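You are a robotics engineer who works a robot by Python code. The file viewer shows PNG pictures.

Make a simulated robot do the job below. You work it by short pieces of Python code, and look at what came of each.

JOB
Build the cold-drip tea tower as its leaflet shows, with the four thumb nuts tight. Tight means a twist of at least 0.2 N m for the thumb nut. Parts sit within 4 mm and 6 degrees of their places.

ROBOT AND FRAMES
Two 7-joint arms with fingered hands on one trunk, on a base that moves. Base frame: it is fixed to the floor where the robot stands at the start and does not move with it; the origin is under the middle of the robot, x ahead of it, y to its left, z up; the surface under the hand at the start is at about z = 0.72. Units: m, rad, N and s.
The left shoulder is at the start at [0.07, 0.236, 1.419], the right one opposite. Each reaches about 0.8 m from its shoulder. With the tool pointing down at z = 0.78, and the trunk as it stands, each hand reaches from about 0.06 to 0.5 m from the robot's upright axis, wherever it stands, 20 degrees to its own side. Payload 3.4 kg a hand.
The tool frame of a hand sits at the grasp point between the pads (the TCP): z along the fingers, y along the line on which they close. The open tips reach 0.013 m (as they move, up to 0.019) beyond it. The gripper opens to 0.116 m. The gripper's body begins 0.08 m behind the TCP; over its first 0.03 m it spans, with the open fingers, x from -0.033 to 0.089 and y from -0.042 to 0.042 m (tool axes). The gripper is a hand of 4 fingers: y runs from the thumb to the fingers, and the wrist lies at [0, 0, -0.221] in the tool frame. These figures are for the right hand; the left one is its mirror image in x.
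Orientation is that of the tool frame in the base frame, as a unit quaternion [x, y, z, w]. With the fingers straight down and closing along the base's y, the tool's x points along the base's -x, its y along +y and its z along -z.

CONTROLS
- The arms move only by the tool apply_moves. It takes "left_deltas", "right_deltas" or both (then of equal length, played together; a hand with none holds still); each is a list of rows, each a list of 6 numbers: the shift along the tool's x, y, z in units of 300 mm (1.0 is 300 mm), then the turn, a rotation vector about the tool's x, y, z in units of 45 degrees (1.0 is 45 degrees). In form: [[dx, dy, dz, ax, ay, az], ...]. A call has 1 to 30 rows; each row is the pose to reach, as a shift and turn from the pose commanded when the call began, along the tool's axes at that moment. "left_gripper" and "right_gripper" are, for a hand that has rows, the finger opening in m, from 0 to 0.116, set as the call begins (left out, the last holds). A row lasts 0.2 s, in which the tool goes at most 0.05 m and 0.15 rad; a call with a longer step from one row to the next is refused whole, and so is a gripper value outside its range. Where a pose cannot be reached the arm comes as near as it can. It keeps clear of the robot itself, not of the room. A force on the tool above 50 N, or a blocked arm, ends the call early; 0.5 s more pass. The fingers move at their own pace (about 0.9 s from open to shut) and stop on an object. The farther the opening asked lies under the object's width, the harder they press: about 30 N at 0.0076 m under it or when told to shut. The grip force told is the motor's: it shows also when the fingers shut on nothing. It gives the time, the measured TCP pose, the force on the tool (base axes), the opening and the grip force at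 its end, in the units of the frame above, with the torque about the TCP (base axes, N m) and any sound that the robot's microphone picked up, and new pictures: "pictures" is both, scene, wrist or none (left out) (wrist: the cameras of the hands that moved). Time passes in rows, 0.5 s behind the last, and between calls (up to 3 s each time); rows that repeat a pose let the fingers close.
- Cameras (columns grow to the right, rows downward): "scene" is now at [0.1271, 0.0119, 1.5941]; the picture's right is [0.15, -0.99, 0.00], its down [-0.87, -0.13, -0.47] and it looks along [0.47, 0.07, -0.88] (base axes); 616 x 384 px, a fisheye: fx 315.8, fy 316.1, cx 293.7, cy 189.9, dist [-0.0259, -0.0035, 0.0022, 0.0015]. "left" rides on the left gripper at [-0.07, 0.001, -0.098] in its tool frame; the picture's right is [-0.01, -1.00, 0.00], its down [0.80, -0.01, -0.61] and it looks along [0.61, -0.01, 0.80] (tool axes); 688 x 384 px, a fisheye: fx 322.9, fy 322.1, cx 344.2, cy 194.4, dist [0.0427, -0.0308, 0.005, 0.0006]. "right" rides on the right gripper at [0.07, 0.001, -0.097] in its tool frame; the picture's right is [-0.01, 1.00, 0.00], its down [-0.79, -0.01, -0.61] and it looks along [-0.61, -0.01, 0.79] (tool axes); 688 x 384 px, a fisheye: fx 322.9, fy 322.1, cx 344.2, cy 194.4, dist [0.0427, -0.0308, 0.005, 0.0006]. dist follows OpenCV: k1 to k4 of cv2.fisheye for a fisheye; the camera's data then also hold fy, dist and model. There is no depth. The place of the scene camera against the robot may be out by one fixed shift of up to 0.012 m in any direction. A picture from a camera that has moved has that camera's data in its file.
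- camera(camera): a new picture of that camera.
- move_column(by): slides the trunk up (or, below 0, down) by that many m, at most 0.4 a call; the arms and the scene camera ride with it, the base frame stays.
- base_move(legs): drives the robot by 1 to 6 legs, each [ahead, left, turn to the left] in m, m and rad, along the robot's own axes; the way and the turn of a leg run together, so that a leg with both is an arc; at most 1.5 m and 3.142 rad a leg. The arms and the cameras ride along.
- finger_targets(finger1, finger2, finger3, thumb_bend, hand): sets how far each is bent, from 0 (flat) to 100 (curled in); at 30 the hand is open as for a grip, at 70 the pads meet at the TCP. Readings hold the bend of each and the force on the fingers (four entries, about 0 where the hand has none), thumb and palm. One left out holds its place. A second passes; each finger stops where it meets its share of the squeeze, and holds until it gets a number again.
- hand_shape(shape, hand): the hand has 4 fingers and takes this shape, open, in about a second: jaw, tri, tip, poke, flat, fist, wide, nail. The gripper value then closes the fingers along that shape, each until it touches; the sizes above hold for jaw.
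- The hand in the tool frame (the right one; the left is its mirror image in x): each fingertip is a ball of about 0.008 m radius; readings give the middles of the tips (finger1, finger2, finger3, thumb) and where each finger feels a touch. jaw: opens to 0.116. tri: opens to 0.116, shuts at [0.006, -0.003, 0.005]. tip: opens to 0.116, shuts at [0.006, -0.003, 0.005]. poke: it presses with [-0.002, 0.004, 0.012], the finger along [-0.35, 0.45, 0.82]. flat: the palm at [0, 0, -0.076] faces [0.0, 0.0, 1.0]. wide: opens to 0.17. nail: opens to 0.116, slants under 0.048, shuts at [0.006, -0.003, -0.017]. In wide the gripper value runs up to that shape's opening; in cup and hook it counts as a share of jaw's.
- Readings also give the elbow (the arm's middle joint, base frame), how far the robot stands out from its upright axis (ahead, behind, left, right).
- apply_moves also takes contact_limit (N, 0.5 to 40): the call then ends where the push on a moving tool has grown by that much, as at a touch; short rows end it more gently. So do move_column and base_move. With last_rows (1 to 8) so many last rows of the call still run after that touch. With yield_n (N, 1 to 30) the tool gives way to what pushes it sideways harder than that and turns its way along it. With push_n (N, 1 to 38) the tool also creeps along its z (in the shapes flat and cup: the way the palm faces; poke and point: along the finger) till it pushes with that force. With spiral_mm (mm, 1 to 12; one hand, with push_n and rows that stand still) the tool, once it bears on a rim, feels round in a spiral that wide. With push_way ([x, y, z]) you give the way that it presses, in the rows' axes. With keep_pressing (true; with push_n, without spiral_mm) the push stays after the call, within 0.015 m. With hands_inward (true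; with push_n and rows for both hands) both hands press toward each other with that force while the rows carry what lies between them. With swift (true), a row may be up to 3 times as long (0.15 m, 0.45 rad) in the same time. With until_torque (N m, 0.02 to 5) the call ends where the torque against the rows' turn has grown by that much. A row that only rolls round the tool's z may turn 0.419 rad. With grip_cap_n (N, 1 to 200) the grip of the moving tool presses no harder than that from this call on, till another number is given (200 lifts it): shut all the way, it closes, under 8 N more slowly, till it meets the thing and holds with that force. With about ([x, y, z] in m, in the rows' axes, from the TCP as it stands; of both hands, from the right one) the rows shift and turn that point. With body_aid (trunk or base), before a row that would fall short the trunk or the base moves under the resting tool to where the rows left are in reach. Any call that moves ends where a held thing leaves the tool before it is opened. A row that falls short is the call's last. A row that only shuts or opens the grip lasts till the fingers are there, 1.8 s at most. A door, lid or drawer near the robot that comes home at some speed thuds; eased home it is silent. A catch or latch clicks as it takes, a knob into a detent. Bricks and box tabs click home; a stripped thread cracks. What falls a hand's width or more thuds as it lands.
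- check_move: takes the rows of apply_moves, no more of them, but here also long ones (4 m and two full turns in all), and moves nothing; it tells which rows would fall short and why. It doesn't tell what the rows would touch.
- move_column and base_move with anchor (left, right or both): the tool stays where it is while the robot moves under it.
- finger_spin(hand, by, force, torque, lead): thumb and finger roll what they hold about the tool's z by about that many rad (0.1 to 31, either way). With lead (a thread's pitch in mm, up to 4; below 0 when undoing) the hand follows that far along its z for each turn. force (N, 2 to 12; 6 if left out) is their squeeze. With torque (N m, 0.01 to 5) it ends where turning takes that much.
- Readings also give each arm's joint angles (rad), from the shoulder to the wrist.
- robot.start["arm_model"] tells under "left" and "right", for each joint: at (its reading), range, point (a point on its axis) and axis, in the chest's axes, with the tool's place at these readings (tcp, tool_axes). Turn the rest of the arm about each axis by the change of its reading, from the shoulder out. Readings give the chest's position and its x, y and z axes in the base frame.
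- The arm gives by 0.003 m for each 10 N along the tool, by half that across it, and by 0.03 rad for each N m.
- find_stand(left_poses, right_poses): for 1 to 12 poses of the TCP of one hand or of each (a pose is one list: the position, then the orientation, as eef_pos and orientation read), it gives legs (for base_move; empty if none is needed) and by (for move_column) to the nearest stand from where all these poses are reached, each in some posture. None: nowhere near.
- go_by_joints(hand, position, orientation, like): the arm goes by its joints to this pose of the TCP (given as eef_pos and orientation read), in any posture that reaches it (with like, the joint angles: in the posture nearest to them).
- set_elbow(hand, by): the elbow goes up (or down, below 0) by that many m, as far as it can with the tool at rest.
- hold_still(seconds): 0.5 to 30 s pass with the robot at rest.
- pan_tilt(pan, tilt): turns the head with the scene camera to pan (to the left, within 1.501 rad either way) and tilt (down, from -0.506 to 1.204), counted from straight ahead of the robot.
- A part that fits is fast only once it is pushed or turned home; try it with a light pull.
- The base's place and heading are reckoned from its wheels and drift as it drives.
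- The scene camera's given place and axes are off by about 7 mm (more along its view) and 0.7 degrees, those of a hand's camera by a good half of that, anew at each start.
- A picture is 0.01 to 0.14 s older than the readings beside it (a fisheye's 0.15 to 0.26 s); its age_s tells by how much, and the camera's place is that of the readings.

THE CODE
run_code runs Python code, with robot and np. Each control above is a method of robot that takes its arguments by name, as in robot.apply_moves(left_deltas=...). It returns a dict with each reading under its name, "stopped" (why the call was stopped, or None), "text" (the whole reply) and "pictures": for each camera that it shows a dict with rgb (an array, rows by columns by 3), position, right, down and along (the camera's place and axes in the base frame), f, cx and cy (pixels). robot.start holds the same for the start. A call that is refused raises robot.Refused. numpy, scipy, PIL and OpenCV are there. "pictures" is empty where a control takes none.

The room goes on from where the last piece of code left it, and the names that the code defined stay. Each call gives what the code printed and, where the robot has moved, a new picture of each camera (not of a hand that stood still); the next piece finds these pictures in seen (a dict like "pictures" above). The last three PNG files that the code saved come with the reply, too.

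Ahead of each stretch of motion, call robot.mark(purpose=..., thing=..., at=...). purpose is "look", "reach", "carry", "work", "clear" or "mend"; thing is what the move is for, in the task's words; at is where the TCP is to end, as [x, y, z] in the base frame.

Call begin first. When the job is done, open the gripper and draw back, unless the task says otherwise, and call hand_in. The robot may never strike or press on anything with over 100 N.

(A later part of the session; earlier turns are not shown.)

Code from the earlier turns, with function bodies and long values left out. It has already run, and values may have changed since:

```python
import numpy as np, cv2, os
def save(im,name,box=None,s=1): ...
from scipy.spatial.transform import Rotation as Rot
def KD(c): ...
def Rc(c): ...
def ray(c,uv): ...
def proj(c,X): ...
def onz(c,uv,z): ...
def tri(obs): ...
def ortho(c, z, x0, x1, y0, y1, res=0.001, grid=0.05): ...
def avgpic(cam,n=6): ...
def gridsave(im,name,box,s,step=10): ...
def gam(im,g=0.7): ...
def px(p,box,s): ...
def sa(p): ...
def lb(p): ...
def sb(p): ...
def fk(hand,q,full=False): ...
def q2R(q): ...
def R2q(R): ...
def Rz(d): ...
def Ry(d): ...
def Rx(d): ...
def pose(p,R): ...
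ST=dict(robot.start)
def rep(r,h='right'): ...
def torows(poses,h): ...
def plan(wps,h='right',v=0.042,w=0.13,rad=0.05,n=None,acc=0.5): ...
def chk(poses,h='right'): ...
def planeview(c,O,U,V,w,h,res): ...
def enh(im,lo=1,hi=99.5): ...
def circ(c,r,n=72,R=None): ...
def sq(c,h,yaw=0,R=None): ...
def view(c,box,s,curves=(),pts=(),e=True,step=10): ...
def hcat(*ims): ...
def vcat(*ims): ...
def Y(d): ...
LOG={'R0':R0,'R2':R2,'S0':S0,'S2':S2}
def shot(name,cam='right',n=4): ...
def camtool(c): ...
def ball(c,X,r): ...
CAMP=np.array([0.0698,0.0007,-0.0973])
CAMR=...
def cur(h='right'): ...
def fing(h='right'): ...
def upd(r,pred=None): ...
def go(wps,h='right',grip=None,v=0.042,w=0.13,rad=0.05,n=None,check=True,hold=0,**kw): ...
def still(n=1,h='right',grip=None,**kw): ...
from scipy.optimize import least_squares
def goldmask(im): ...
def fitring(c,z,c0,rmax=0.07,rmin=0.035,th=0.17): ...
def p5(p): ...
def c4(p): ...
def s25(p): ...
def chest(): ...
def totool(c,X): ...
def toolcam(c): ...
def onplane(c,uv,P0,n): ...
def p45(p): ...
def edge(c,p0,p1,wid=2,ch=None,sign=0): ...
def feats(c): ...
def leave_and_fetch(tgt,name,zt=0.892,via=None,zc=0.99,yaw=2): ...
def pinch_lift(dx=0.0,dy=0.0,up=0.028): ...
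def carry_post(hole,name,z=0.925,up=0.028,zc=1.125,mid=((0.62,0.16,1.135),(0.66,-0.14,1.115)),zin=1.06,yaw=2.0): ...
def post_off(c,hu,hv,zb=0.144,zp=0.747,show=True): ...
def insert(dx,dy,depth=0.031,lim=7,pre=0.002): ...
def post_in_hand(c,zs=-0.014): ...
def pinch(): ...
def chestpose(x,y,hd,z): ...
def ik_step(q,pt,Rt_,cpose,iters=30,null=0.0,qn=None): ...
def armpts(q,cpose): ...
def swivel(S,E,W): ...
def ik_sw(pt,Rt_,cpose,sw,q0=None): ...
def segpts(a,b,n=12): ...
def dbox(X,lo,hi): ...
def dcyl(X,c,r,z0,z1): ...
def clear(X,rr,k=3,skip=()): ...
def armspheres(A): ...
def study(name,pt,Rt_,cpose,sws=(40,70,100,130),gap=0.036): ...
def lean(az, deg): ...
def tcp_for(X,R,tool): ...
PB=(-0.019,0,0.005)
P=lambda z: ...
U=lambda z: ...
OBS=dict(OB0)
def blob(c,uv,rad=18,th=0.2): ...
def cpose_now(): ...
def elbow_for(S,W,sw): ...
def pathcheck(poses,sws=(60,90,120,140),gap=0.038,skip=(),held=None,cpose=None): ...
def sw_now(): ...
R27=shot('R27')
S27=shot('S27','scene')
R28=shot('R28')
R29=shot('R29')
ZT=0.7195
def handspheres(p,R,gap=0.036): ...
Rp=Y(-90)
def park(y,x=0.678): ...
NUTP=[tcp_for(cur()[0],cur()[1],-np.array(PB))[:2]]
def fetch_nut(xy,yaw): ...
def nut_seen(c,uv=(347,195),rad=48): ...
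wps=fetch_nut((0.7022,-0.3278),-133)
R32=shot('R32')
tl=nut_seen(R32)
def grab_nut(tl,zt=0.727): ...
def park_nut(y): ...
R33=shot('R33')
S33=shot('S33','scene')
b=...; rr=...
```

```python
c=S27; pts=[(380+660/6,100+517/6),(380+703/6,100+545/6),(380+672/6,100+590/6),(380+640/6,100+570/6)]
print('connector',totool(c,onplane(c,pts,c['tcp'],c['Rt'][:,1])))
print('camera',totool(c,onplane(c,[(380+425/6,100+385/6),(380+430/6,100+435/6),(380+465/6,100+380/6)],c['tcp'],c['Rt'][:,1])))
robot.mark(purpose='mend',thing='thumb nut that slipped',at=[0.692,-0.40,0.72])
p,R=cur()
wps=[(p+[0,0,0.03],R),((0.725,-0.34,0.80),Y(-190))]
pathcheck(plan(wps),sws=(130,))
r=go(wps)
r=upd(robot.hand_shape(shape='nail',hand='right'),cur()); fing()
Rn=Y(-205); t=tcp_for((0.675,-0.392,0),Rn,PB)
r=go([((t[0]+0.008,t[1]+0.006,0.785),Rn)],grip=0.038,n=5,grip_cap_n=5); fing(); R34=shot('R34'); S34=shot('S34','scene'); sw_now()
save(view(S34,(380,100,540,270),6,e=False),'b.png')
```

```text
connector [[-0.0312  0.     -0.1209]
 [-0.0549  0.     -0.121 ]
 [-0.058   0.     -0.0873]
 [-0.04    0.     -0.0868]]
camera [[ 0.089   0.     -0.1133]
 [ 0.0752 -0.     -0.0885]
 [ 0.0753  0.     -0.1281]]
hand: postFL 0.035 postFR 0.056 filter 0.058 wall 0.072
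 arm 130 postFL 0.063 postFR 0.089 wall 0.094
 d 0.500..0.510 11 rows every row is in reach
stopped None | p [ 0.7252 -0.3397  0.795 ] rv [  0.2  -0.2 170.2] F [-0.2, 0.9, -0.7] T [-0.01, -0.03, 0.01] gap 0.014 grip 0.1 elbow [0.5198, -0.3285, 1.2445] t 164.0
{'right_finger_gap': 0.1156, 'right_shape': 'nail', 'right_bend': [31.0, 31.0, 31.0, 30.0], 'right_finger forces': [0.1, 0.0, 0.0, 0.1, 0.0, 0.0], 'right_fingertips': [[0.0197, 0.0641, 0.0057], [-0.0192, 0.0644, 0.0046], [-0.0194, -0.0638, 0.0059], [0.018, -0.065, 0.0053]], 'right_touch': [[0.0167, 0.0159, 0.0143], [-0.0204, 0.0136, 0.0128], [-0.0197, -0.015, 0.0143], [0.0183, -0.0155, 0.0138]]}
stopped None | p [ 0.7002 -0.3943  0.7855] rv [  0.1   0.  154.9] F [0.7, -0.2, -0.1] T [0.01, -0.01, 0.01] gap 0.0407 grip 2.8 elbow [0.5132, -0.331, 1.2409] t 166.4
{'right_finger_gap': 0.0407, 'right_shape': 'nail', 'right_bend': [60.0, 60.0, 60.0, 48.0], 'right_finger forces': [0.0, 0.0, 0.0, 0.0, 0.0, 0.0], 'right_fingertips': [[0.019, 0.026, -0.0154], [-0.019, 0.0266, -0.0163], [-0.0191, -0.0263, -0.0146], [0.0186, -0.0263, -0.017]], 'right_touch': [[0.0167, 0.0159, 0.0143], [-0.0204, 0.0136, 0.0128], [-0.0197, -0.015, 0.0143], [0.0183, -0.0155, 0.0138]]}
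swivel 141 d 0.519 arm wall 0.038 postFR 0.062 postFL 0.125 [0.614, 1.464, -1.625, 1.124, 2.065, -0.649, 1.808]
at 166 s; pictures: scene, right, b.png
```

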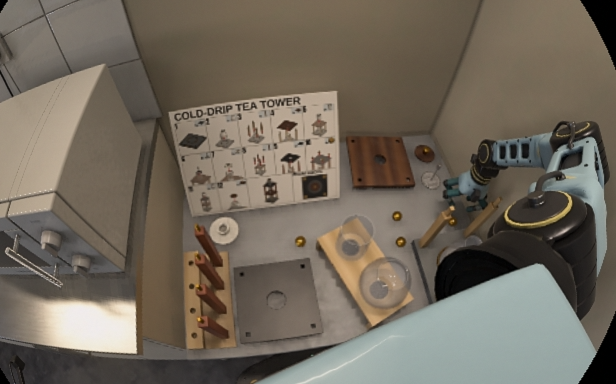

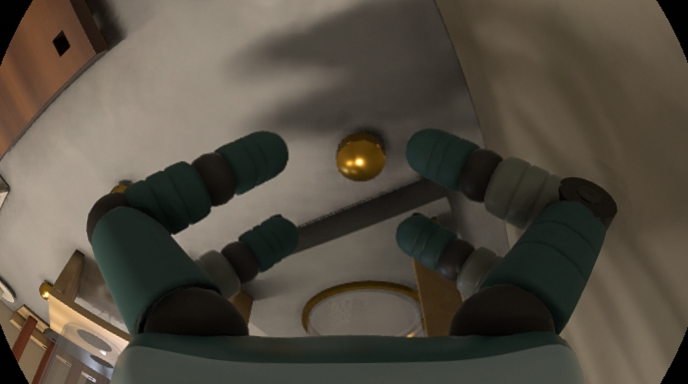

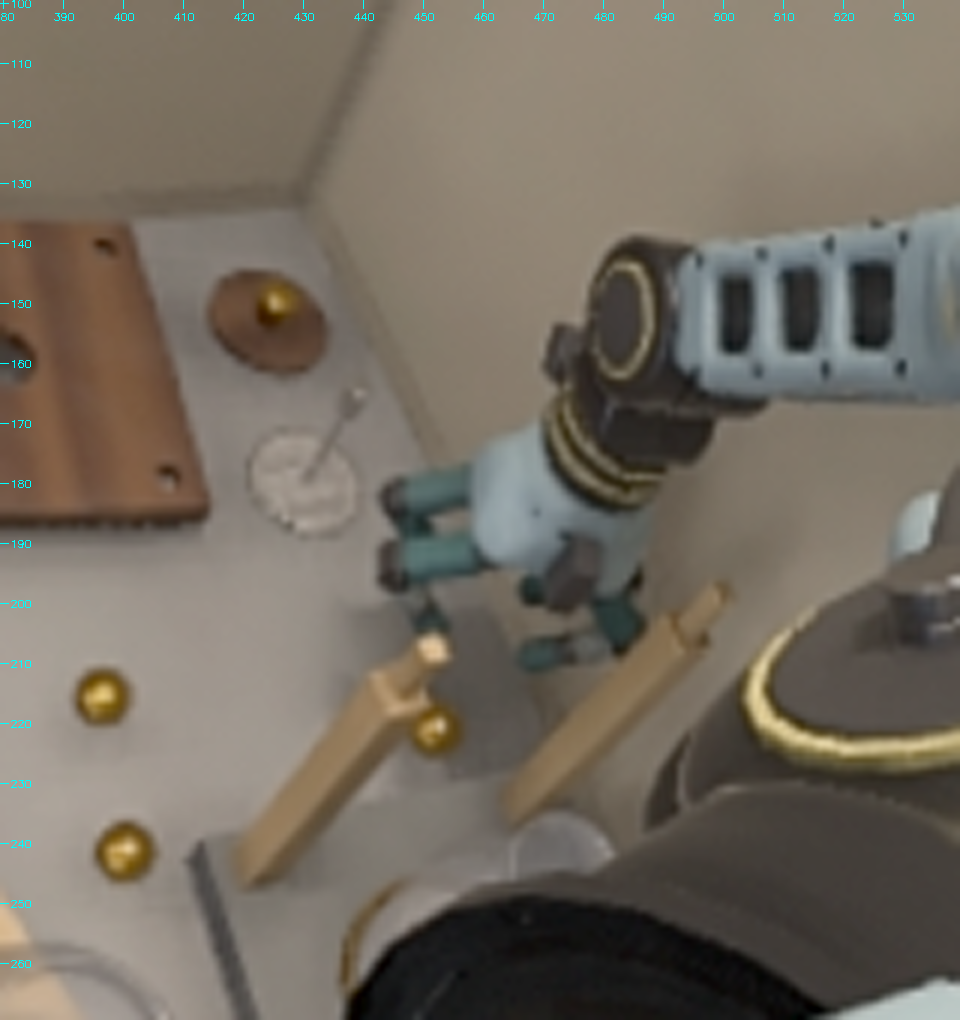

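```python
def darkblob(c,X,h=0.0052,yaw=0):
    poly=proj(c,sq(X,h,yaw)); u=poly.mean(0); sz=np.ptp(poly,axis=0)
    if not(14<u[0]<674 and 10<u[1]<325) or np.hypot(u[0]-344,u[1]-194)>335: return None
    w=int(max(sz)*0.5+9); x0,y0=int(u[0])-w,int(u[1])-w
    if x0<0 or y0<0 or x0+2*w+1>688: return None
    im=c['rgb'][y0:y0+2*w+1,x0:x0+2*w+1].astype(float).mean(2); im=cv2.resize(im,None,fx=4,fy=4,interpolation=cv2.INTER_CUBIC)
    bg=np.median(im); lo=np.percentile(im,1)
    if lo>0.55*bg: return None
    n,lab,st,ce=cv2.connectedComponentsWithStats((im<(bg*0.55+lo*0.45)).astype(np.uint8)); A=cv2.contourArea(poly.astype(np.float32))*16
    for i in range(1,n):
        if st[i,0]==0 or st[i,1]==0 or st[i,0]+st[i,2]>=im.shape[1] or st[i,1]+st[i,3]>=im.shape[0]: continue
        hull=cv2.convexHull(np.argwhere(lab==i)[:,::-1].astype(np.int32)); M=cv2.moments(hull)
        if 0.65<M['m00']/A<1.3: return np.array([x0+(M['m10']/M['m00']+0.5)/4-0.5,y0+(M['m01']/M['m00']+0.5)/4-0.5])
    return None
CORN=np.array([[-1,-1],[-1,1],[1,1],[1,-1]])*0.075
PL0={'base':[0.5415,-0.336,0.7445,2.0],'wood':[0.9075,-0.2155,0.7425,-5.5],'dark':[0.533,0.1375,0.7425,2.0]}
def plholes(p): return np.c_[CORN@Rz(p[3])[:2,:2].T+np.array(p[:2]),np.full(4,p[2])]
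OBSV=[]
for n,c in LOG.items():
    if n[0]!='R' or n=='R0': continue
    for k,p in PL0.items():
        if k=='base' and int(n[1:])>=25: continue
        for i,X in enumerate(plholes(p)):
            u=darkblob(c,X,yaw=p[3])
            if u is not None and np.linalg.norm(u-proj(c,X)[0])<7: OBSV.append((n,k,i,u))
print(len(OBSV)); print([(n,k[0],i) for n,k,i,u in OBSV])
```

```text
81
[('R2', 'w', 0), ('R2', 'w', 1), ('R2', 'w', 3), ('R2', 'd', 2), ('R3', 'w', 1), ('R3', 'w', 2), ('R3', 'd', 2), ('R5', 'w', 0), ('R6', 'w', 0), ('R7', 'b', 0), ('R7', 'b', 1), ('R7', 'b', 2), ('R7', 'b', 3), ('R7', 'w', 0), ('R7', 'w', 1), ('R7', 'w', 2), ('R7', 'w', 3), ('R7', 'd', 0), ('R7', 'd', 2), ('R8', 'b', 0), ('R8', 'b', 1), ('R8', 'b', 2), ('R8', 'b', 3), ('R8', 'w', 0), ('R8', 'w', 1), ('R8', 'w', 2), ('R8', 'd', 0), ('R8', 'd', 2), ('R9', 'w', 1), ('R9', 'w', 3), ('R9', 'd', 0), ('R9', 'd', 1), ('R10', 'w', 1), ('R10', 'd', 0), ('R10', 'd', 1), ('R10', 'd', 3), ('R11', 'w', 1), ('R11', 'w', 3), ('R11', 'd', 0), ('R11', 'd', 1), ('R11', 'd', 3), ('R12', 'b', 2), ('R12', 'b', 3), ('R12', 'w', 3), ('R12', 'd', 3), ('R13', 'b', 2), ('R13', 'w', 3), ('R14', 'b', 2), ('R15', 'b', 2), ('R16', 'w', 1), ('R16', 'w', 3), ('R16', 'd', 0), ('R16', 'd', 1), ('R16', 'd', 3), ('R17', 'b', 0), ('R17', 'b', 1), ('R17', 'w', 0), ('R18', 'b', 1), ('R18', 'w', 0), ('R19', 'b', 1), ('R20', 'w', 0), ('R20', 'w', 1), ('R20', 'd', 2), ('R21', 'w', 2), ('R21', 'w', 3), ('R21', 'd', 3), ('R22', 'w', 2), ('R22', 'w', 3), ('R22', 'd', 3), ('R23', 'w', 1), ('R23', 'w', 3), ('R23', 'd', 3), ('R24', 'w', 1), ('R24', 'd', 0), ('R24', 'd', 2), ('R25', 'd', 0), ('R25', 'd', 2), ('R26', 'w', 0), ('R26', 'w', 2), ('R26', 'w', 3), ('R34', 'w', 0)]
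at 166 s; pictures: none, as the robot has not moved
```

```python
NO=[('R2','n2',(173,31),14),('R8','n1',(434,167),15),('R8','n2',(418,214),14),('R8','n3',(340,205),14),('R8','n4',(270,196),14),('R5','n3',(349.5,203),16),('R12','n1',(518,106),18),('R14','n1',(545,124),20),('R13','n1',(533,114),19),
 ('R21','n4',(197,146),16),('R22','n4',(192,144),16),('R26','n3',(339,73),15),('R26','n4',(305,139),14),('R27','n4',(346,156),34),('R28','n4',(348,208),40),('R32','n3',(343,191),40),('R32','n1',(82,118),38),('R33','n1',(78,134),40),('R33','n5',(394,295),32),('R34','n5',(360,157),32),('R28','n3',(198,28),48)]
NOB=[(n,k,blob(LOG[n],uv,rd)[0]) for n,k,uv,rd in NO[:-1]]
held=blob(R29,(346,209),38)[0]; print(held)
N0={'n1':(0.639,-0.208),'n2':(0.72,-0.218),'n3':(0.7025,-0.328),'n4':(0.684,-0.42),'n5':(0.675,-0.392)}
names=sorted({o[0] for o in OBSV}|{o[0] for o in NOB},key=lambda s:int(s[1:]))
def basepose(c):
    R=Rc(c)@CAMR.T; p=c['position']-R@CAMP
    return (p+c['tcp'])/2, Rot.from_matrix(np.array([R,c['Rt']])).mean().as_matrix()
BP={n:basepose(LOG[n]) for n in names}
def mkcam(c,p,R,cp_,cr_):
    d=dict(c); d['position']=p+R@cp_; d['right'],d['down'],d['along']=(R@cr_).T; return d
def resid(x):
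    cp_=CAMP+x[:3]; cr_=Rot.from_rotvec(x[3:6]).as_matrix()@CAMR; so=x[6:9]
    pl={k:np.array(PL0[k])+x[9+4*i:13+4*i]*[1,1,1,57.3] for i,k in enumerate(PL0)}
    nn={k:np.r_[np.array(N0[k])+x[21+2*i:23+2*i],ZT+0.0052+x[31]] for i,k in enumerate(N0)}
    E=x[32:].reshape(-1,6); cams={}
    for n,e in zip(names,E):
        p,R=BP[n]; p=p+e[:3]; R=Rot.from_rotvec(e[3:]).as_matrix()@R
        if int(n[1:])<26:
            Q=Rz(57.3*so[2]); p=Q@(p-[0.6,-0.2,0])+[0.6+so[0],-0.2+so[1],0]; R=Q@R
        cams[n]=mkcam(LOG[n],p,R,cp_,cr_)
    r=[(proj(cams[n],plholes(pl[k])[i])[0]-u)/0.5 for n,k,i,u in OBSV]+[(proj(cams[n],nn[k])[0]-u)/0.8 for n,k,u in NOB]
    r.append((proj(mkcam(R29,np.zeros(3),np.eye(3),cp_,cr_),[-0.0188,-0.0003,0.0142-0.0052])[0]-held)/2.0)
    return np.r_[np.concatenate(r),(E/[0.0008,0.0008,0.0008,0.002,0.002,0.002]).ravel(),x[:3]/0.004,x[3:6]/0.007,x[31]/0.001]
x0=np.zeros(32+6*len(names)); s=least_squares(resid,x0,loss='soft_l1',x_scale=0.001,max_nfev=25)
x=s.x; cov=np.linalg.inv(s.jac.T@s.jac); sd=np.sqrt(np.diag(cov))
print('cam dp',x[:3],sd[:3],'drot deg',np.degrees(x[3:6]),np.degrees(sd[3:6]),'stand',x[6:9],'nut dz',x[31])
for i,k in enumerate(PL0): print(k,np.array(PL0[k])+x[9+4*i:13+4*i]*[1,1,1,57.3],sd[9+4*i:13+4*i])
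for i,k in enumerate(N0): print(k,np.array(N0[k])+x[21+2*i:23+2*i])
print('rms px',np.sqrt(np.mean(s.fun[:2*len(OBSV)]**2))*0.5,'pose dev',x[32:].reshape(-1,6).std(0),'held',s.fun[2*(len(OBSV)+len(NOB)):][:2])
```

```text
[347.0645 208.7752]
cam dp [-0.0004 -0.0003 -0.0009] [0.0007 0.0006 0.0012] drot deg [-0.0054  0.2145  0.5455] [0.0576 0.0893 0.0585] stand [0.0014 0.0017 0.0031] nut dz -0.0005899238442092742
base [ 0.5438 -0.3357  0.7416  1.6177] [0.001  0.001  0.0013 0.0036]
wood [ 0.908  -0.2171  0.742  -5.7831] [0.0008 0.0009 0.0012 0.0032]
dark [0.5307 0.1361 0.7418 1.6063] [0.0015 0.0011 0.0012 0.0035]
n1 [ 0.6416 -0.2085]
n2 [ 0.7194 -0.2195]
n3 [ 0.701  -0.3269]
n4 [ 0.6833 -0.4197]
n5 [ 0.6748 -0.3903]
rms px 0.17525555779571417 pose dev [0.0005 0.0005 0.0004 0.0009 0.0007 0.0007] held [-0.1627 -0.7419]
at 166 s; pictures: none, as the robot has not moved
```

```python
CP2=CAMP+x[:3]; CR2=Rot.from_rotvec(x[3:6]).as_matrix()@CAMR
def fixc(c): return mkcam(c,c['tcp'],c['Rt'],CP2,CR2)
def shot(name,cam='right',n=4):
    c=avgpic(cam,n); c['tcp'],c['Rt']=cur('left' if cam=='left' else 'right'); c['q']=list(ST['right_joint angles']); LOG[name]=c
    return fixc(c) if cam=='right' else c
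def toolcam(c): return mkcam(c,np.zeros(3),np.eye(3),CP2,CR2)
def nut_seen(c,uv=(347,195),rad=48,z=None):
    b,rr=blob(c,uv,rad); X=onz(c,[b],ZT+0.0047 if z is None else z); tl=totool(c,X)[0]; print('nut px',b,rr,'world',X[0],'tool',tl); return tl
nut_seen(fixc(LOG['R28']),(348,208),40); nut_seen(fixc(LOG['R32']),(343,191),40)
tl=nut_seen(fixc(LOG['R34']),(360,157),32)
p,R=cur(); d=R@np.array([tl[0]+0.019,tl[1],0])
r=go([((p[0]+d[0],p[1]+d[1],0.75),R),((p[0]+d[0],p[1]+d[1],0.724),R)],v=0.012,rad=0.01,contact_limit=4); sw_now()
R35=shot('R35'); tl=nut_seen(R35,(347,215),48); fing()
```

```text
nut px [348.446  208.0167] 32.29708186546088 world [ 0.6838 -0.4206  0.7242] tool [-0.0196  0.0004  0.0095]
nut px [342.9998 191.5237] 31.127725479762553 world [ 0.7018 -0.3264  0.7242] tool [-0.0164 -0.0019  0.0172]
nut px [360.1288 156.6389] 24.03937599786384 world [ 0.6747 -0.3908  0.7242] tool [-0.0245  0.0076  0.0613]
stopped None | p [ 0.6921 -0.3988  0.7244] rv [  0.1   0.  154.9] F [0.1, 0.3, -0.2] T [-0.02, -0.01, -0.04] gap 0.0379 grip 0.1 elbow [0.5268, -0.3055, 1.1859] t 169.5
swivel 146 d 0.553 arm postFR 0.020 wall 0.033 postFL 0.091 [0.471, 1.236, -1.587, 0.815, 2.267, -0.613, 1.604]
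nut px [347.8824 218.2487] 33.25130658574783 world [ 0.6763 -0.3916  0.7242] tool [-0.0174  0.0001  0.0002]
{'right_finger_gap': 0.0379, 'right_shape': 'nail', 'right_bend': [61.0, 61.0, 61.0, 48.0], 'right_finger forces': [0.0, 0.1, 0.0, 0.0, 0.0, 0.1], 'right_fingertips': [[0.0196, 0.0258, -0.0168], [-0.0191, 0.0256, -0.0161], [-0.0184, -0.0264, -0.0173], [0.0186, -0.0263, -0.017]], 'right_touch': [[0.0167, 0.0159, 0.0143], [-0.0204, 0.0136, 0.0128], [-0.0197, -0.015, 0.0143], [0.0183, -0.0155, 0.0138]]}
at 169 s; pictures: scene, right
```

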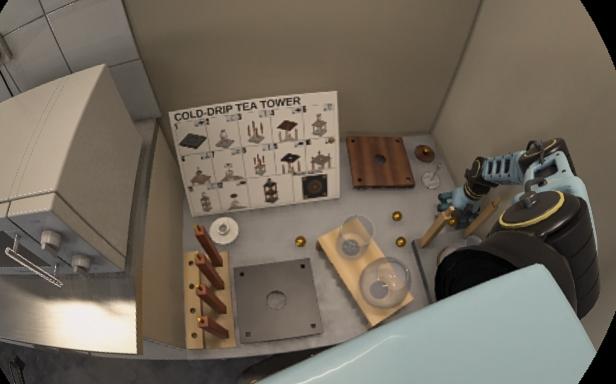

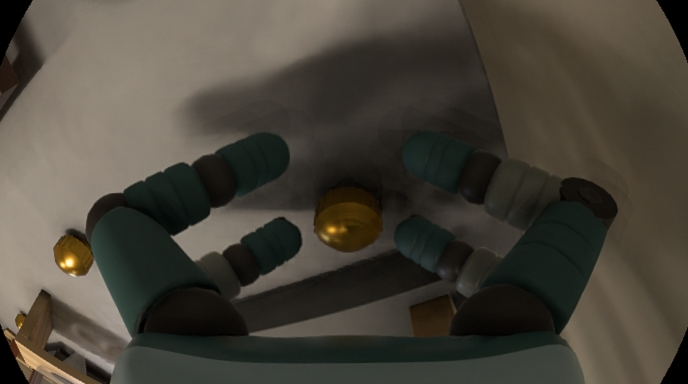

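```python
p,R=cur(); d=R@np.array([0.001,0,0])
r=go([((p[0]+d[0],p[1]+d[1],p[2]-0.003),R),((p[0]+d[0],p[1]+d[1],0.707),R)],v=0.003,rad=0.002,contact_limit=2.5); fing(); sw_now(); R36=shot('R36'); nut_seen(R36,(347,240),50)
r=still(1,grip=0.0,grip_cap_n=5); fing(); R37=shot('R37'); nut_seen(R37,(347,240),50)
save(hcat(view(R36,(280,180,420,300),5,e=False),view(R37,(280,180,420,300),5,e=False)),'a.png')
```

```text
stopped stopped in row 7 (right hand): the force on the tool changed by as much as was asked; the commanded pose now lies on the row's line, as far along as the tool got | p [ 0.692  -0.4004  0.7128] rv [  0.2   0.1 155. ] F [0.0, 0.0, 0.1] T [0.02, 0.0, 0.03] gap 0.0373 grip 0.0 elbow [0.5268, -0.2928, 1.1688] t 171.4
{'right_finger_gap': 0.0373, 'right_shape': 'nail', 'right_bend': [61.0, 61.0, 61.0, 48.0], 'right_finger forces': [0.0, 0.0, 0.0, 0.0, 0.0, 0.0], 'right_fingertips': [[0.0196, 0.0258, -0.0168], [-0.0191, 0.0256, -0.0161], [-0.0184, -0.0264, -0.0173], [0.0186, -0.0263, -0.017]], 'right_touch': [[0.0167, 0.0159, 0.0143], [-0.0204, 0.0136, 0.0128], [-0.0197, -0.015, 0.0143], [0.0183, -0.0155, 0.0138]]}
swivel 146 d 0.560 arm postFR 0.016 wall 0.033 postFL 0.083 [0.445, 1.175, -1.562, 0.724, 2.297, -0.627, 1.559]
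nut px [347.1213 240.909 ] 35.6914018288373 world [ 0.6753 -0.3923  0.7242] tool [-0.0187 -0.0003 -0.0114]
stopped None | p [ 0.692  -0.4004  0.7128] rv [  0.2   0.1 154.9] F [0.0, -0.4, -0.6] T [-0.03, -0.01, 0.01] gap 0.0059 grip 5.0 elbow [0.5268, -0.2928, 1.1688] t 176.5
{'right_finger_gap': 0.0059, 'right_shape': 'nail', 'right_bend': [76.0, 67.0, 67.0, 55.0], 'right_finger forces': [0.1, 3.9, 3.9, 0.0, 0.0, 0.0], 'right_fingertips': [[0.0183, 0.0059, -0.018], [-0.0193, 0.0195, -0.0181], [-0.0189, -0.0204, -0.019], [0.0194, -0.006, -0.0174]], 'right_touch': [None, [-0.0191, 0.013, -0.0172], [-0.0201, -0.0138, -0.0181], None]}
nut px [346.3786 241.4826] 35.5349872448422 world [ 0.6751 -0.3918  0.7242] tool [-0.019  -0.0005 -0.0114]
at 177 s; pictures: scene, right, a.png
```

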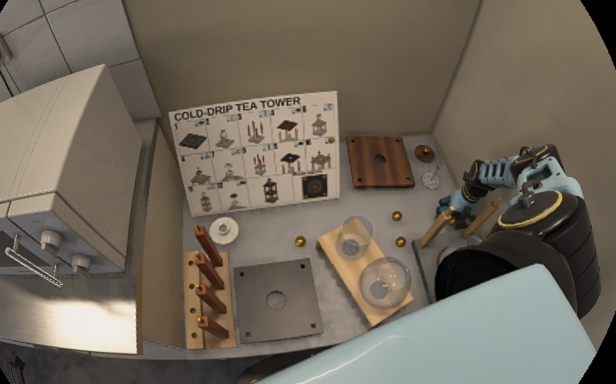

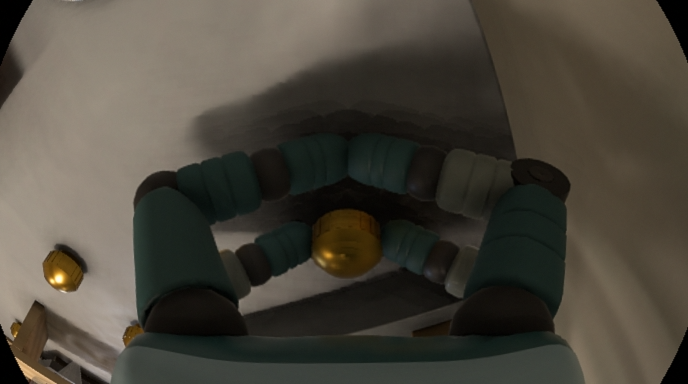

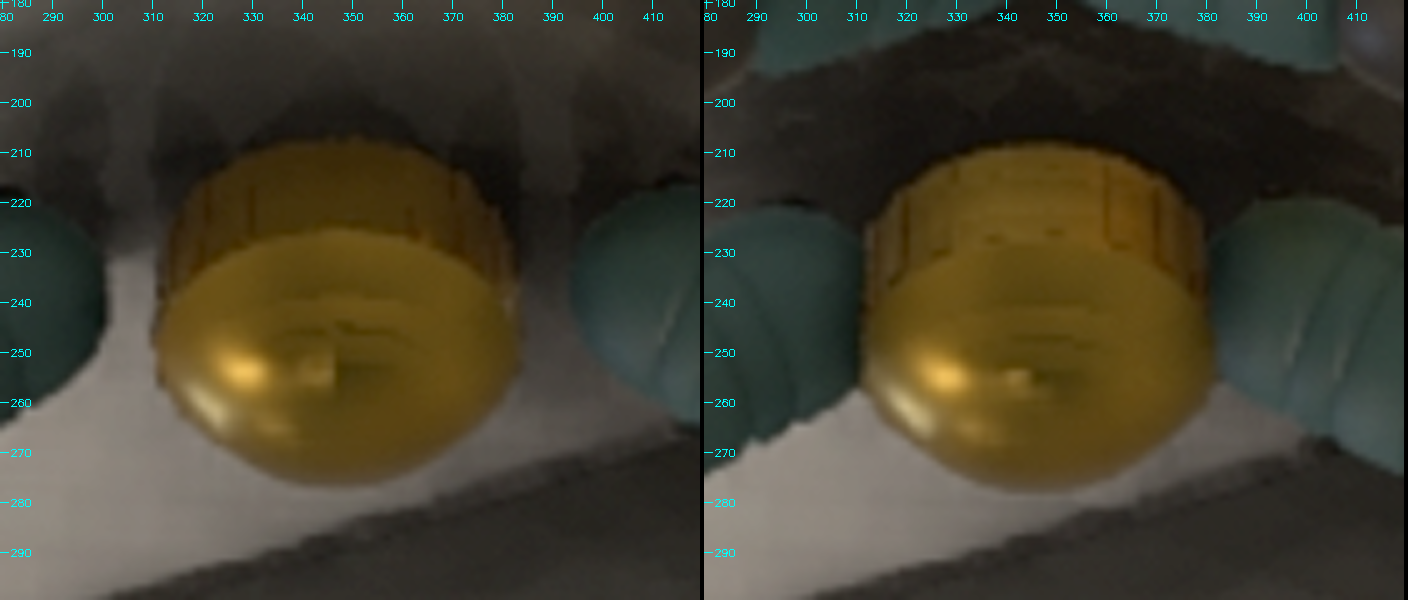

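```python
NAIL=True
def handspheres(p,R,gap=0.036):
    S=[]
    for x in (-0.019,0.019):
        for s in (-1,1):
            if ST['right_shape']=='nail': t=np.array([x,s*(gap/2+0.007),-0.017]); k=np.array([x,s*(0.05+gap*0.22),-0.048])
            else: t=np.array([x,s*(gap/2+0.008),0.005]); k=np.array([x,s*(0.036+gap*0.28),-0.038])
            b=np.array([x,s*0.03,-0.085])
            S+=[(a,0.009) for a in np.linspace(t,k,5)[:2]]+[(a,0.0105) for a in np.linspace(t,k,5)[2:]]+[(a,0.0115) for a in np.linspace(k,b,4)]
    for x in (-0.013,0.013):
        for y in (-0.022,0.022):
            for z in (-0.097,-0.115): S.append((np.array([x,y,z]),0.023))
    S+=[(np.array([0,0,z]),0.038) for z in (-0.14,-0.165,-0.19)]+[(np.array([0,0,-0.221]),0.052)]
    S+=[(np.array([0.073,y,-0.105]),0.019) for y in (-0.005,0.005)]+[(np.array([0.05,0,-0.115]),0.016)]+[(np.array([-0.045,0,z]),0.015) for z in (-0.097,-0.112)]
    return p+np.array([a for a,r in S])@R.T,np.array([r for a,r in S])
def park_nut(y,x=0.692):
    robot.mark(purpose='carry',thing='thumb nut, out from behind the tower',at=[x,y+0.019,0.713])
    p,R=cur(); t=tcp_for((x,y,0),Rp,PB)
    wps=[(p+[0.002,0,0.045],R)]
    if p[1]<-0.3: wps+=[((0.735,-0.33,0.81),Y(-170)),((0.765,-0.16,0.825),Y(-115))]
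    elif p[0]<0.7: wps+=[((0.735,p[1]+0.015,0.81),R),((0.765,-0.13,0.825),Y(-105))]
    else: wps+=[((0.765,-0.14,0.825),Y(-105))]
    wps+=[((0.75,0.03,0.815),Rp),((t[0],t[1],0.77),Rp),((t[0],t[1],0.722),Rp)]
    rad=[0.012]+[0.06]*(len(wps)-3)+[0.03]
    pathcheck(plan(wps,rad=rad),sws=(90,140),gap=0.027)
    r=go(wps,rad=rad); ff=ST['right_finger forces']; print(ff); assert ff[1]>2 and ff[2]>2 and not r['stopped']
    p,R=cur(); r=go([((p[0],p[1],0.707),R)],v=0.003,contact_limit=2.5)
    NUTP.append(tcp_for(cur()[0],cur()[1],-np.array(PB))[:2]); print(NUTP)
park_nut(0.092); R38=shot('R38'); nut_seen(R38,(347,241),45)
```

```text
hand: wall 0.004 dark 0.012 postFR 0.016 chamber 0.027
 arm 90 postFR 0.016 wall 0.034 postFL 0.082
 arm 140 postFR 0.024 wall 0.034 postFL 0.093
 d 0.451..0.551 24 rows every row is in reach
stopped None | p [0.6925 0.1114 0.7217] rv [ -0.  -0. -90.] F [-0.5, 0.0, -0.5] T [0.04, -0.03, 0.02] gap 0.0059 grip 5.1 elbow [0.5985, -0.1215, 1.1174] t 183.3
[0.1, 3.8, 3.8, 0.0, 0.0, 0.0]
stopped stopped in row 6 (right hand): the force on the tool changed by as much as was asked; the commanded pose now lies on the row's line, as far along as the tool got | p [0.6942 0.1119 0.7116] rv [ -0.1  -0.1 -90. ] F [-1.7, 0.1, 1.3] T [0.02, 0.02, -0.01] gap 0.0059 grip 5.3 elbow [0.5935, -0.1167, 1.1148] t 185.3
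[array([0.681 , 0.0579]), array([0.6942, 0.0929])]
nut px [345.0775 246.4312] 37.14664664013069 world [0.6932 0.0914 0.7242] tool [-0.0205 -0.0011 -0.0125]
at 186 s; pictures: scene, right
```

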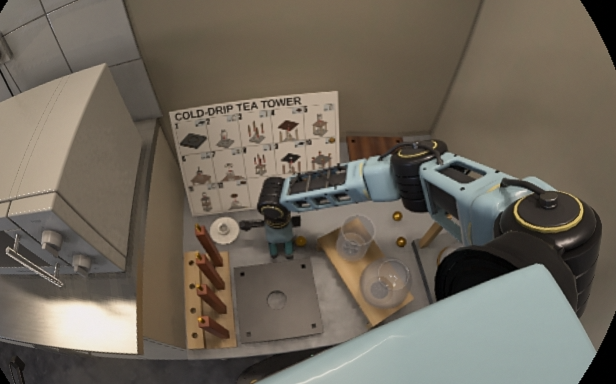

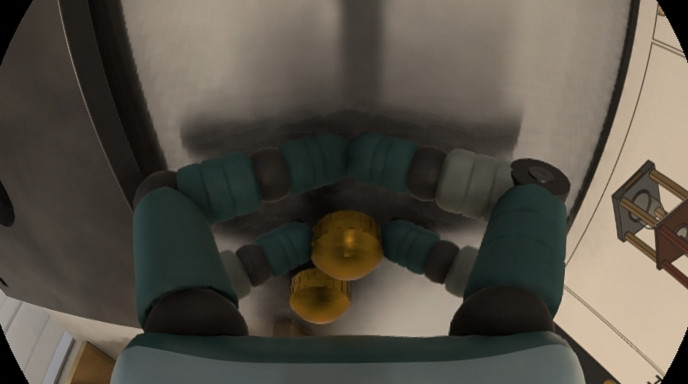

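```python
OBS['basepl']=lambda X:dbox((X-[0.5438,-0.3357,0])@Rz(1.7),[-0.0945,-0.0945,0.7],[0.0945,0.0945,0.745])
print('rack corners',onz(fixc(LOG['R8']),[(497,42),(594,19)],0.776),onz(fixc(LOG['R5']),[(556,230),(632,199)],0.776), onz(fixc(LOG['R24']),[(447,109),(569,77)],0.776))
for nm,xy in (('n1',(0.6416,-0.2085)),('n2',(0.7194,-0.2195))):
    for yaw in range(-180,-79,10):
        R_=Y(yaw); t=tcp_for((*xy,0),R_,PB); t[2]=0.712
        print(nm,yaw,clear(*handspheres(t,R_,0.038)))
```

```text
rack corners [[ 0.471  -0.1821  0.776 ]
 [ 0.4296 -0.0743  0.776 ]] [[ 0.703  -0.0923  0.776 ]
 [ 0.6605  0.0185  0.776 ]] [[ 0.4726 -0.1822  0.776 ]
 [ 0.4303 -0.0714  0.776 ]]
n1 -180 basepl -0.005 postFL 0.003 rack 0.022
n1 -170 basepl 0.003 postFL 0.009 rack 0.019
n1 -160 basepl 0.007 postFL 0.013 rack 0.017
n1 -150 basepl 0.012 rack 0.013 postFL 0.014
n1 -140 rack 0.009 postFL 0.010 basepl 0.016
n1 -130 rack 0.006 postFL 0.007 basepl 0.020
n1 -120 postFL 0.004 rack 0.006 basepl 0.024
n1 -110 postFL 0.003 rack 0.008 chamber 0.020
n1 -100 postFL 0.004 chamber 0.009 rack 0.012
n1 -90 chamber 0.003 postFL 0.007 rack 0.018
n1 -80 chamber 0.003 postFL 0.010 basepl 0.013
n2 -180 postFL 0.058 rack 0.063 basepl 0.073
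n2 -170 postFL 0.057 rack 0.059 basepl 0.073
n2 -160 postFL 0.057 rack 0.058 basepl 0.073
n2 -150 rack 0.054 postFL 0.057 basepl 0.073
n2 -140 rack 0.049 postFL 0.059 basepl 0.066
n2 -130 rack 0.047 basepl 0.058 postFL 0.062
n2 -120 rack 0.047 basepl 0.049 postFL 0.062
n2 -110 basepl 0.039 rack 0.049 postFL 0.052
n2 -100 basepl 0.031 postFL 0.042 rack 0.043
n2 -90 basepl 0.024 postFL 0.035 rack 0.038
n2 -80 basepl 0.020 postFL 0.029 rack 0.035
at 186 s; pictures: none, as the robot has not moved
```

```python
def fetch_nut(xy,yaw,zs=0.728):
    p,R=cur()
    robot.mark(purpose='clear',thing='parked thumb nut',at=[float(p[0]),float(p[1]),0.77])
    still(1,grip=0.038,grip_cap_n=20)
    p,R=cur(); Rn=Y(yaw); t=tcp_for((*xy,0),Rn,PB)
    robot.mark(purpose='reach',thing='thumb nut behind the tower',at=[float(t[0]),float(t[1]),0.713])
    wps=[((p[0],p[1],0.77),R),((0.755,0.03,0.815),R),((0.768,-0.13,0.82),Y(-105))]
    if t[0]<0.69: wps.append(((0.725,t[1]+0.005,0.81),Rn))
    wps+=[((t[0],t[1],0.785),Rn),((t[0],t[1],zs),Rn)]
    rad=[0.025]+[0.06]*(len(wps)-3)+[0.025]
    pathcheck(plan(wps,rad=rad),sws=(90,140))
    r=go(wps,rad=rad); sw_now(); c=shot('tmp'); return nut_seen(c,(347,212),50)
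def grab_nut(tl,zt=0.707):
    p,R=cur(); d=R@np.array([tl[0]+0.0183,tl[1]+0.0002,0])
    r=go([((p[0]+d[0],p[1]+d[1],p[2]-0.005),R),((p[0]+d[0],p[1]+d[1],zt),R)],v=0.004,rad=0.003,contact_limit=2.5)
    c=shot('tmp'); tl=nut_seen(c,(347,241),50); assert abs(tl[0]+0.019)<0.002 and abs(tl[1])<0.003
    r=still(1,grip=0.018,grip_cap_n=6); ff=ST['right_finger forces']; print(ff,ST['right_touch']); assert ff[1]>2.5 and ff[2]>2.5
tl=fetch_nut((0.7194,-0.2195),-115)
grab_nut(tl)
```

```text
stopped None | p [0.6942 0.1119 0.7119] rv [ -0.1  -0.1 -90. ] F [-0.4, -0.1, 2.0] T [-0.02, 0.01, 0.0] gap 0.0369 grip 0.1 elbow [0.5935, -0.1167, 1.1148] t 187.0
hand: dark 0.017 chamber 0.031 leaflet 0.038 rack 0.047
 arm 90 postFL 0.037 chamber 0.107 red 0.111
 arm 140 postFL 0.067 red 0.111 chamber 0.120
 d 0.456..0.505 13 rows every row is in reach
stopped None | p [ 0.7266 -0.2025  0.7281] rv [   0.    -0.  -114.9] F [-0.5, -0.2, -0.4] T [0.01, 0.02, -0.02] gap 0.0372 grip 0.1 elbow [0.551, -0.2858, 1.1862] t 190.8
swivel 119 d 0.495 arm postFL 0.054 chamber 0.119 wall 0.138 [0.672, 1.168, -1.559, 1.299, 1.405, -0.691, 1.028]
nut px [347.2466 212.1821] 33.229760684837466 world [ 0.7192 -0.2181  0.7242] tool [-0.0172 -0.0001  0.0039]
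stopped stopped in row 7 (right hand): the force on the tool changed by as much as was asked; the commanded pose now lies on the row's line, as far along as the tool got | p [ 0.727  -0.2013  0.7127] rv [   0.1   -0.  -114.9] F [-0.2, 0.1, 0.7] T [0.02, 0.03, 0.03] gap 0.0377 grip 0.1 elbow [0.5565, -0.2769, 1.1746] t 192.7
nut px [348.3497 243.7265] 35.60657631210895 world [ 0.7187 -0.2196  0.7242] tool [-0.0201  0.0002 -0.0115]
stopped None | p [ 0.7269 -0.2012  0.7127] rv [   0.1   -0.  -114.9] F [0.4, -0.3, -0.7] T [0.01, -0.01, -0.02] gap 0.0203 grip 0.0 elbow [0.5563, -0.2744, 1.1757] t 193.6
[0.0, 1.8, 1.8, 0.0, 0.0, 0.1] [None, [-0.0198, 0.0127, -0.0168], [-0.02, -0.0136, -0.0173], None]
Traceback (most recent call last):
  File "code66", line 20, in <module>
    grab_nut(tl)
    ~~~~~~~~^^^^
  File "code66", line 18, in grab_nut
    r=still(1,grip=0.018,grip_cap_n=6); ff=ST['right_finger forces']; print(ff,ST['right_touch']); assert ff[1]>2.5 and ff[2]>2.5
                                                                                                          ^^^^^^^^^^^^^^^^^^^^^^^
AssertionError
at 194 s; pictures: scene, right
```

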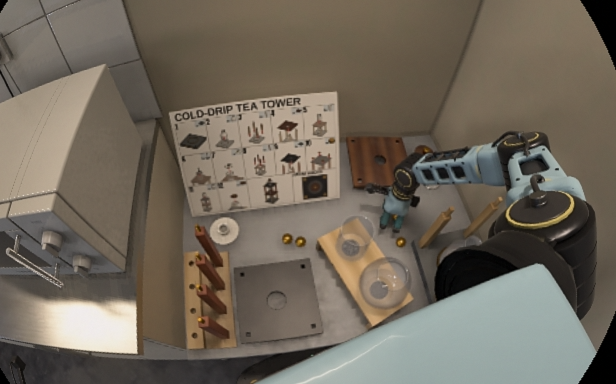

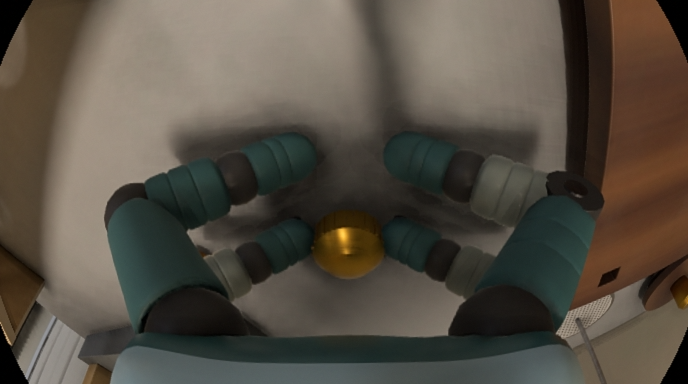

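```python
R39=shot('R39')
r=still(1,grip=0.006,grip_cap_n=6); ff=ST['right_finger forces']; print(ff); assert ff[1]>2.5 and ff[2]>2.5
park_nut(0.126)
WP=np.array([0.908,-0.2171,0.742,-5.78])
cv=[sq((WP[0],WP[1],z),0.0945,WP[3]) for z in (0.742,0.730,ZT)]
save(hcat(view(R39,(540,0,688,200),5,cv,e=False),view(R39,(540,0,688,200),5,e=True)),'a.png')
```

```text
stopped None | p [ 0.7268 -0.2012  0.7127] rv [   0.1   -0.  -114.9] F [0.4, 0.1, -0.4] T [0.02, -0.01, 0.0] gap 0.0146 grip 5.4 elbow [0.5561, -0.2782, 1.1737] t 198.8
[0.1, 5.4, 5.1, 0.0, 0.0, 0.1]
hand: dark 0.012 chamber 0.028 red 0.032 white 0.035
 arm 90 postFL 0.038 red 0.079 chamber 0.119
 arm 140 postFL 0.067 red 0.079 chamber 0.120
 d 0.452..0.524 14 rows every row is in reach
stopped None | p [0.6932 0.1451 0.7218] rv [ -0.   -0.2 -90.1] F [-0.6, -0.4, -0.2] T [-0.02, 0.01, 0.01] gap 0.0145 grip 6.4 elbow [0.5914, -0.09, 1.1092] t 202.8
[0.1, 5.3, 5.2, 0.0, 0.1, 0.0]
stopped stopped in row 7 (right hand): the force on the tool changed by as much as was asked; the commanded pose now lies on the row's line, as far along as the tool got | p [0.6932 0.1449 0.7125] rv [ -0.1  -0.3 -90.2] F [-0.4, 0.3, 1.6] T [-0.03, -0.02, 0.0] gap 0.0146 grip 6.4 elbow [0.5861, -0.0864, 1.1057] t 204.8
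[array([0.681 , 0.0579]), array([0.6942, 0.0929]), array([0.6931, 0.1259])]
at 205 s; pictures: scene, right, a.png
```

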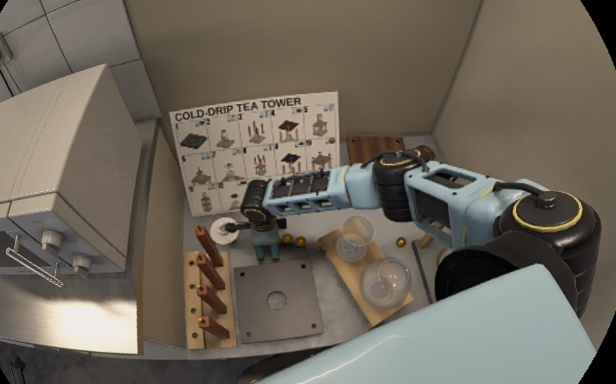

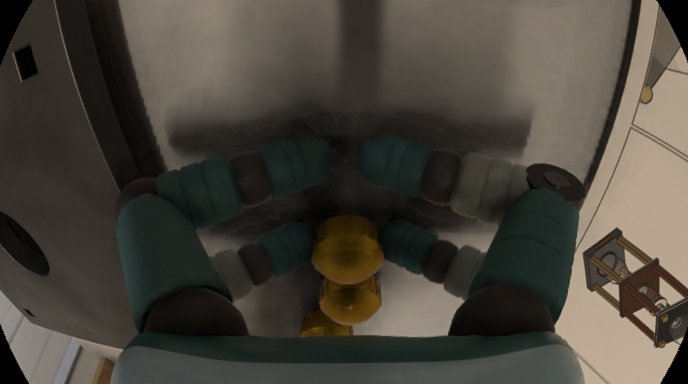

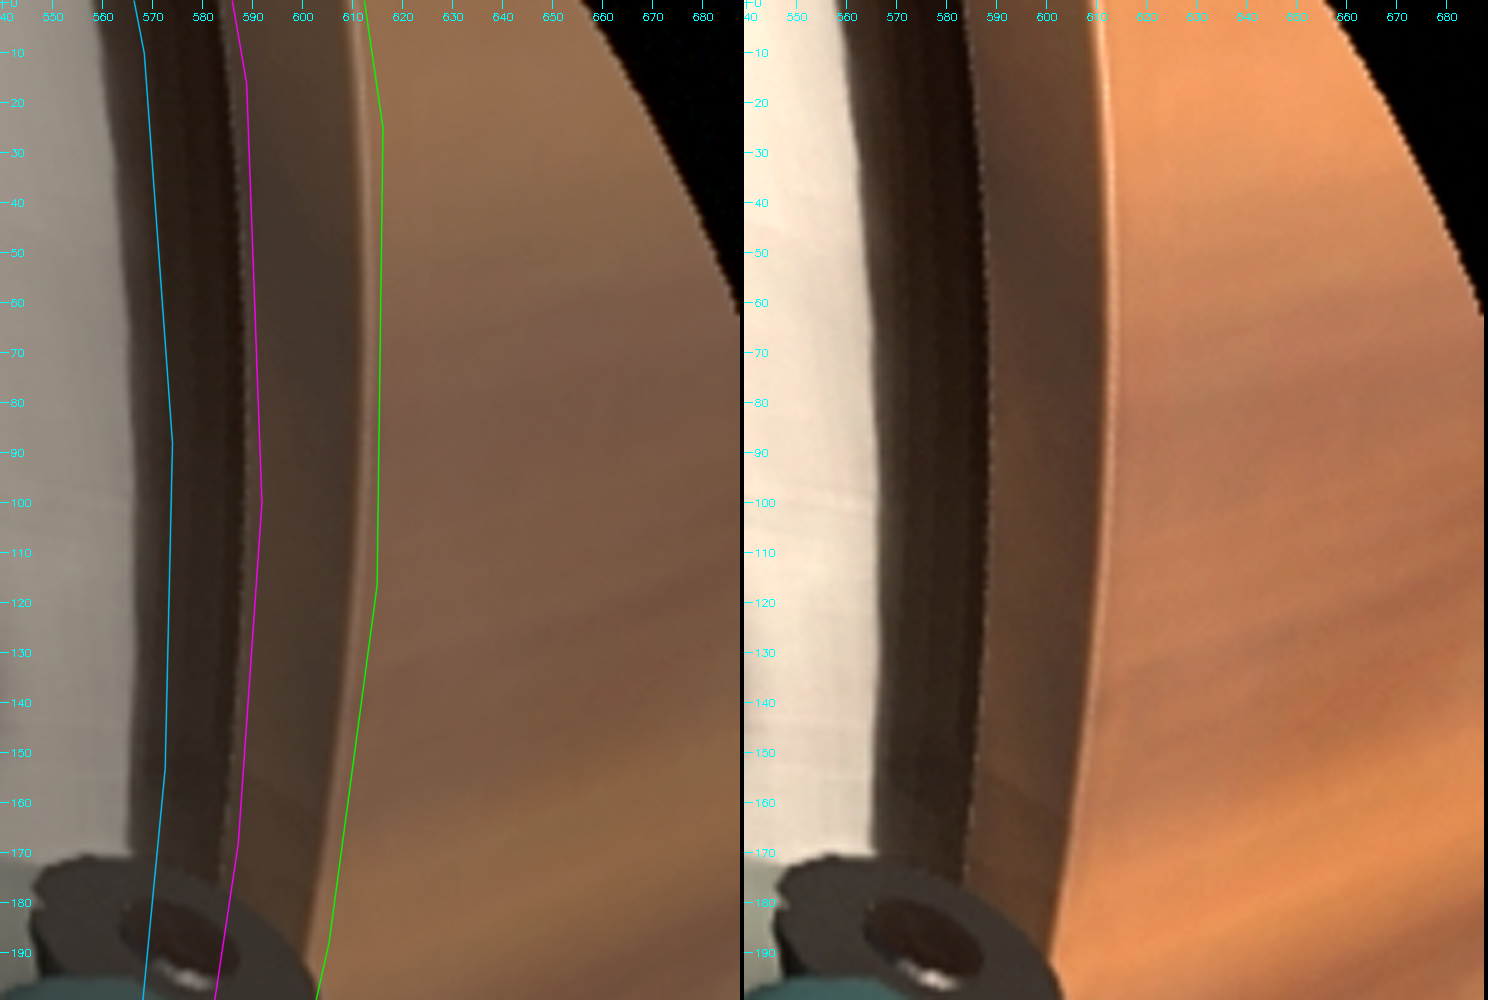

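```python
def grab_nut(tl,zt=0.707,cap=6):
    p,R=cur(); d=R@np.array([tl[0]+0.0178,tl[1]+0.0002,0])
    r=go([((p[0]+d[0],p[1]+d[1],p[2]-0.005),R),((p[0]+d[0],p[1]+d[1],zt),R)],v=0.004,rad=0.003,contact_limit=2.5)
    assert cur()[0][2]<0.7145
    c=shot('tmp'); tl=nut_seen(c,(347,241),42); assert abs(tl[0]+0.019)<0.002 and abs(tl[1])<0.003
    r=still(1,grip=0.006,grip_cap_n=cap); ff=ST['right_finger forces']; print(ff,ST['right_touch']); assert ff[1]>2.5 and ff[2]>2.5
tl=fetch_nut((0.6416,-0.2085),-150,zs=0.732); S40=shot('S40','scene')
save(view(S40,(340,130,500,280),6,e=False),'b.png')
```

```text
stopped None | p [0.693  0.145  0.7125] rv [ -0.1  -0.3 -90.2] F [1.2, -0.5, 3.1] T [0.0, 0.07, 0.02] gap 0.0363 grip 0.1 elbow [0.5862, -0.0857, 1.105] t 206.0
hand: basepl 0.012 rack 0.013 postFL 0.014 dark 0.015
 arm 90 postFL 0.018 red 0.078 postNL 0.088
 arm 140 postFL 0.028 red 0.078 bulb 0.092
 d 0.421..0.519 19 rows every row is in reach
stopped None | p [ 0.658  -0.1997  0.7308] rv [  -0.1    0.1 -149.8] F [0.3, 0.1, -0.2] T [0.01, -0.01, -0.01] gap 0.0391 grip 0.1 elbow [0.5273, -0.3143, 1.2033] t 210.3
swivel 124 d 0.448 arm postFL 0.021 bulb 0.092 chamber 0.097 [0.518, 1.304, -1.513, 1.576, 1.169, -0.632, 1.894]
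nut px [342.9491 209.4985] 32.54743156102575 world [ 0.6414 -0.2071  0.7242] tool [-0.018  -0.0019  0.0066]
at 210 s; pictures: scene, right, b.png
```

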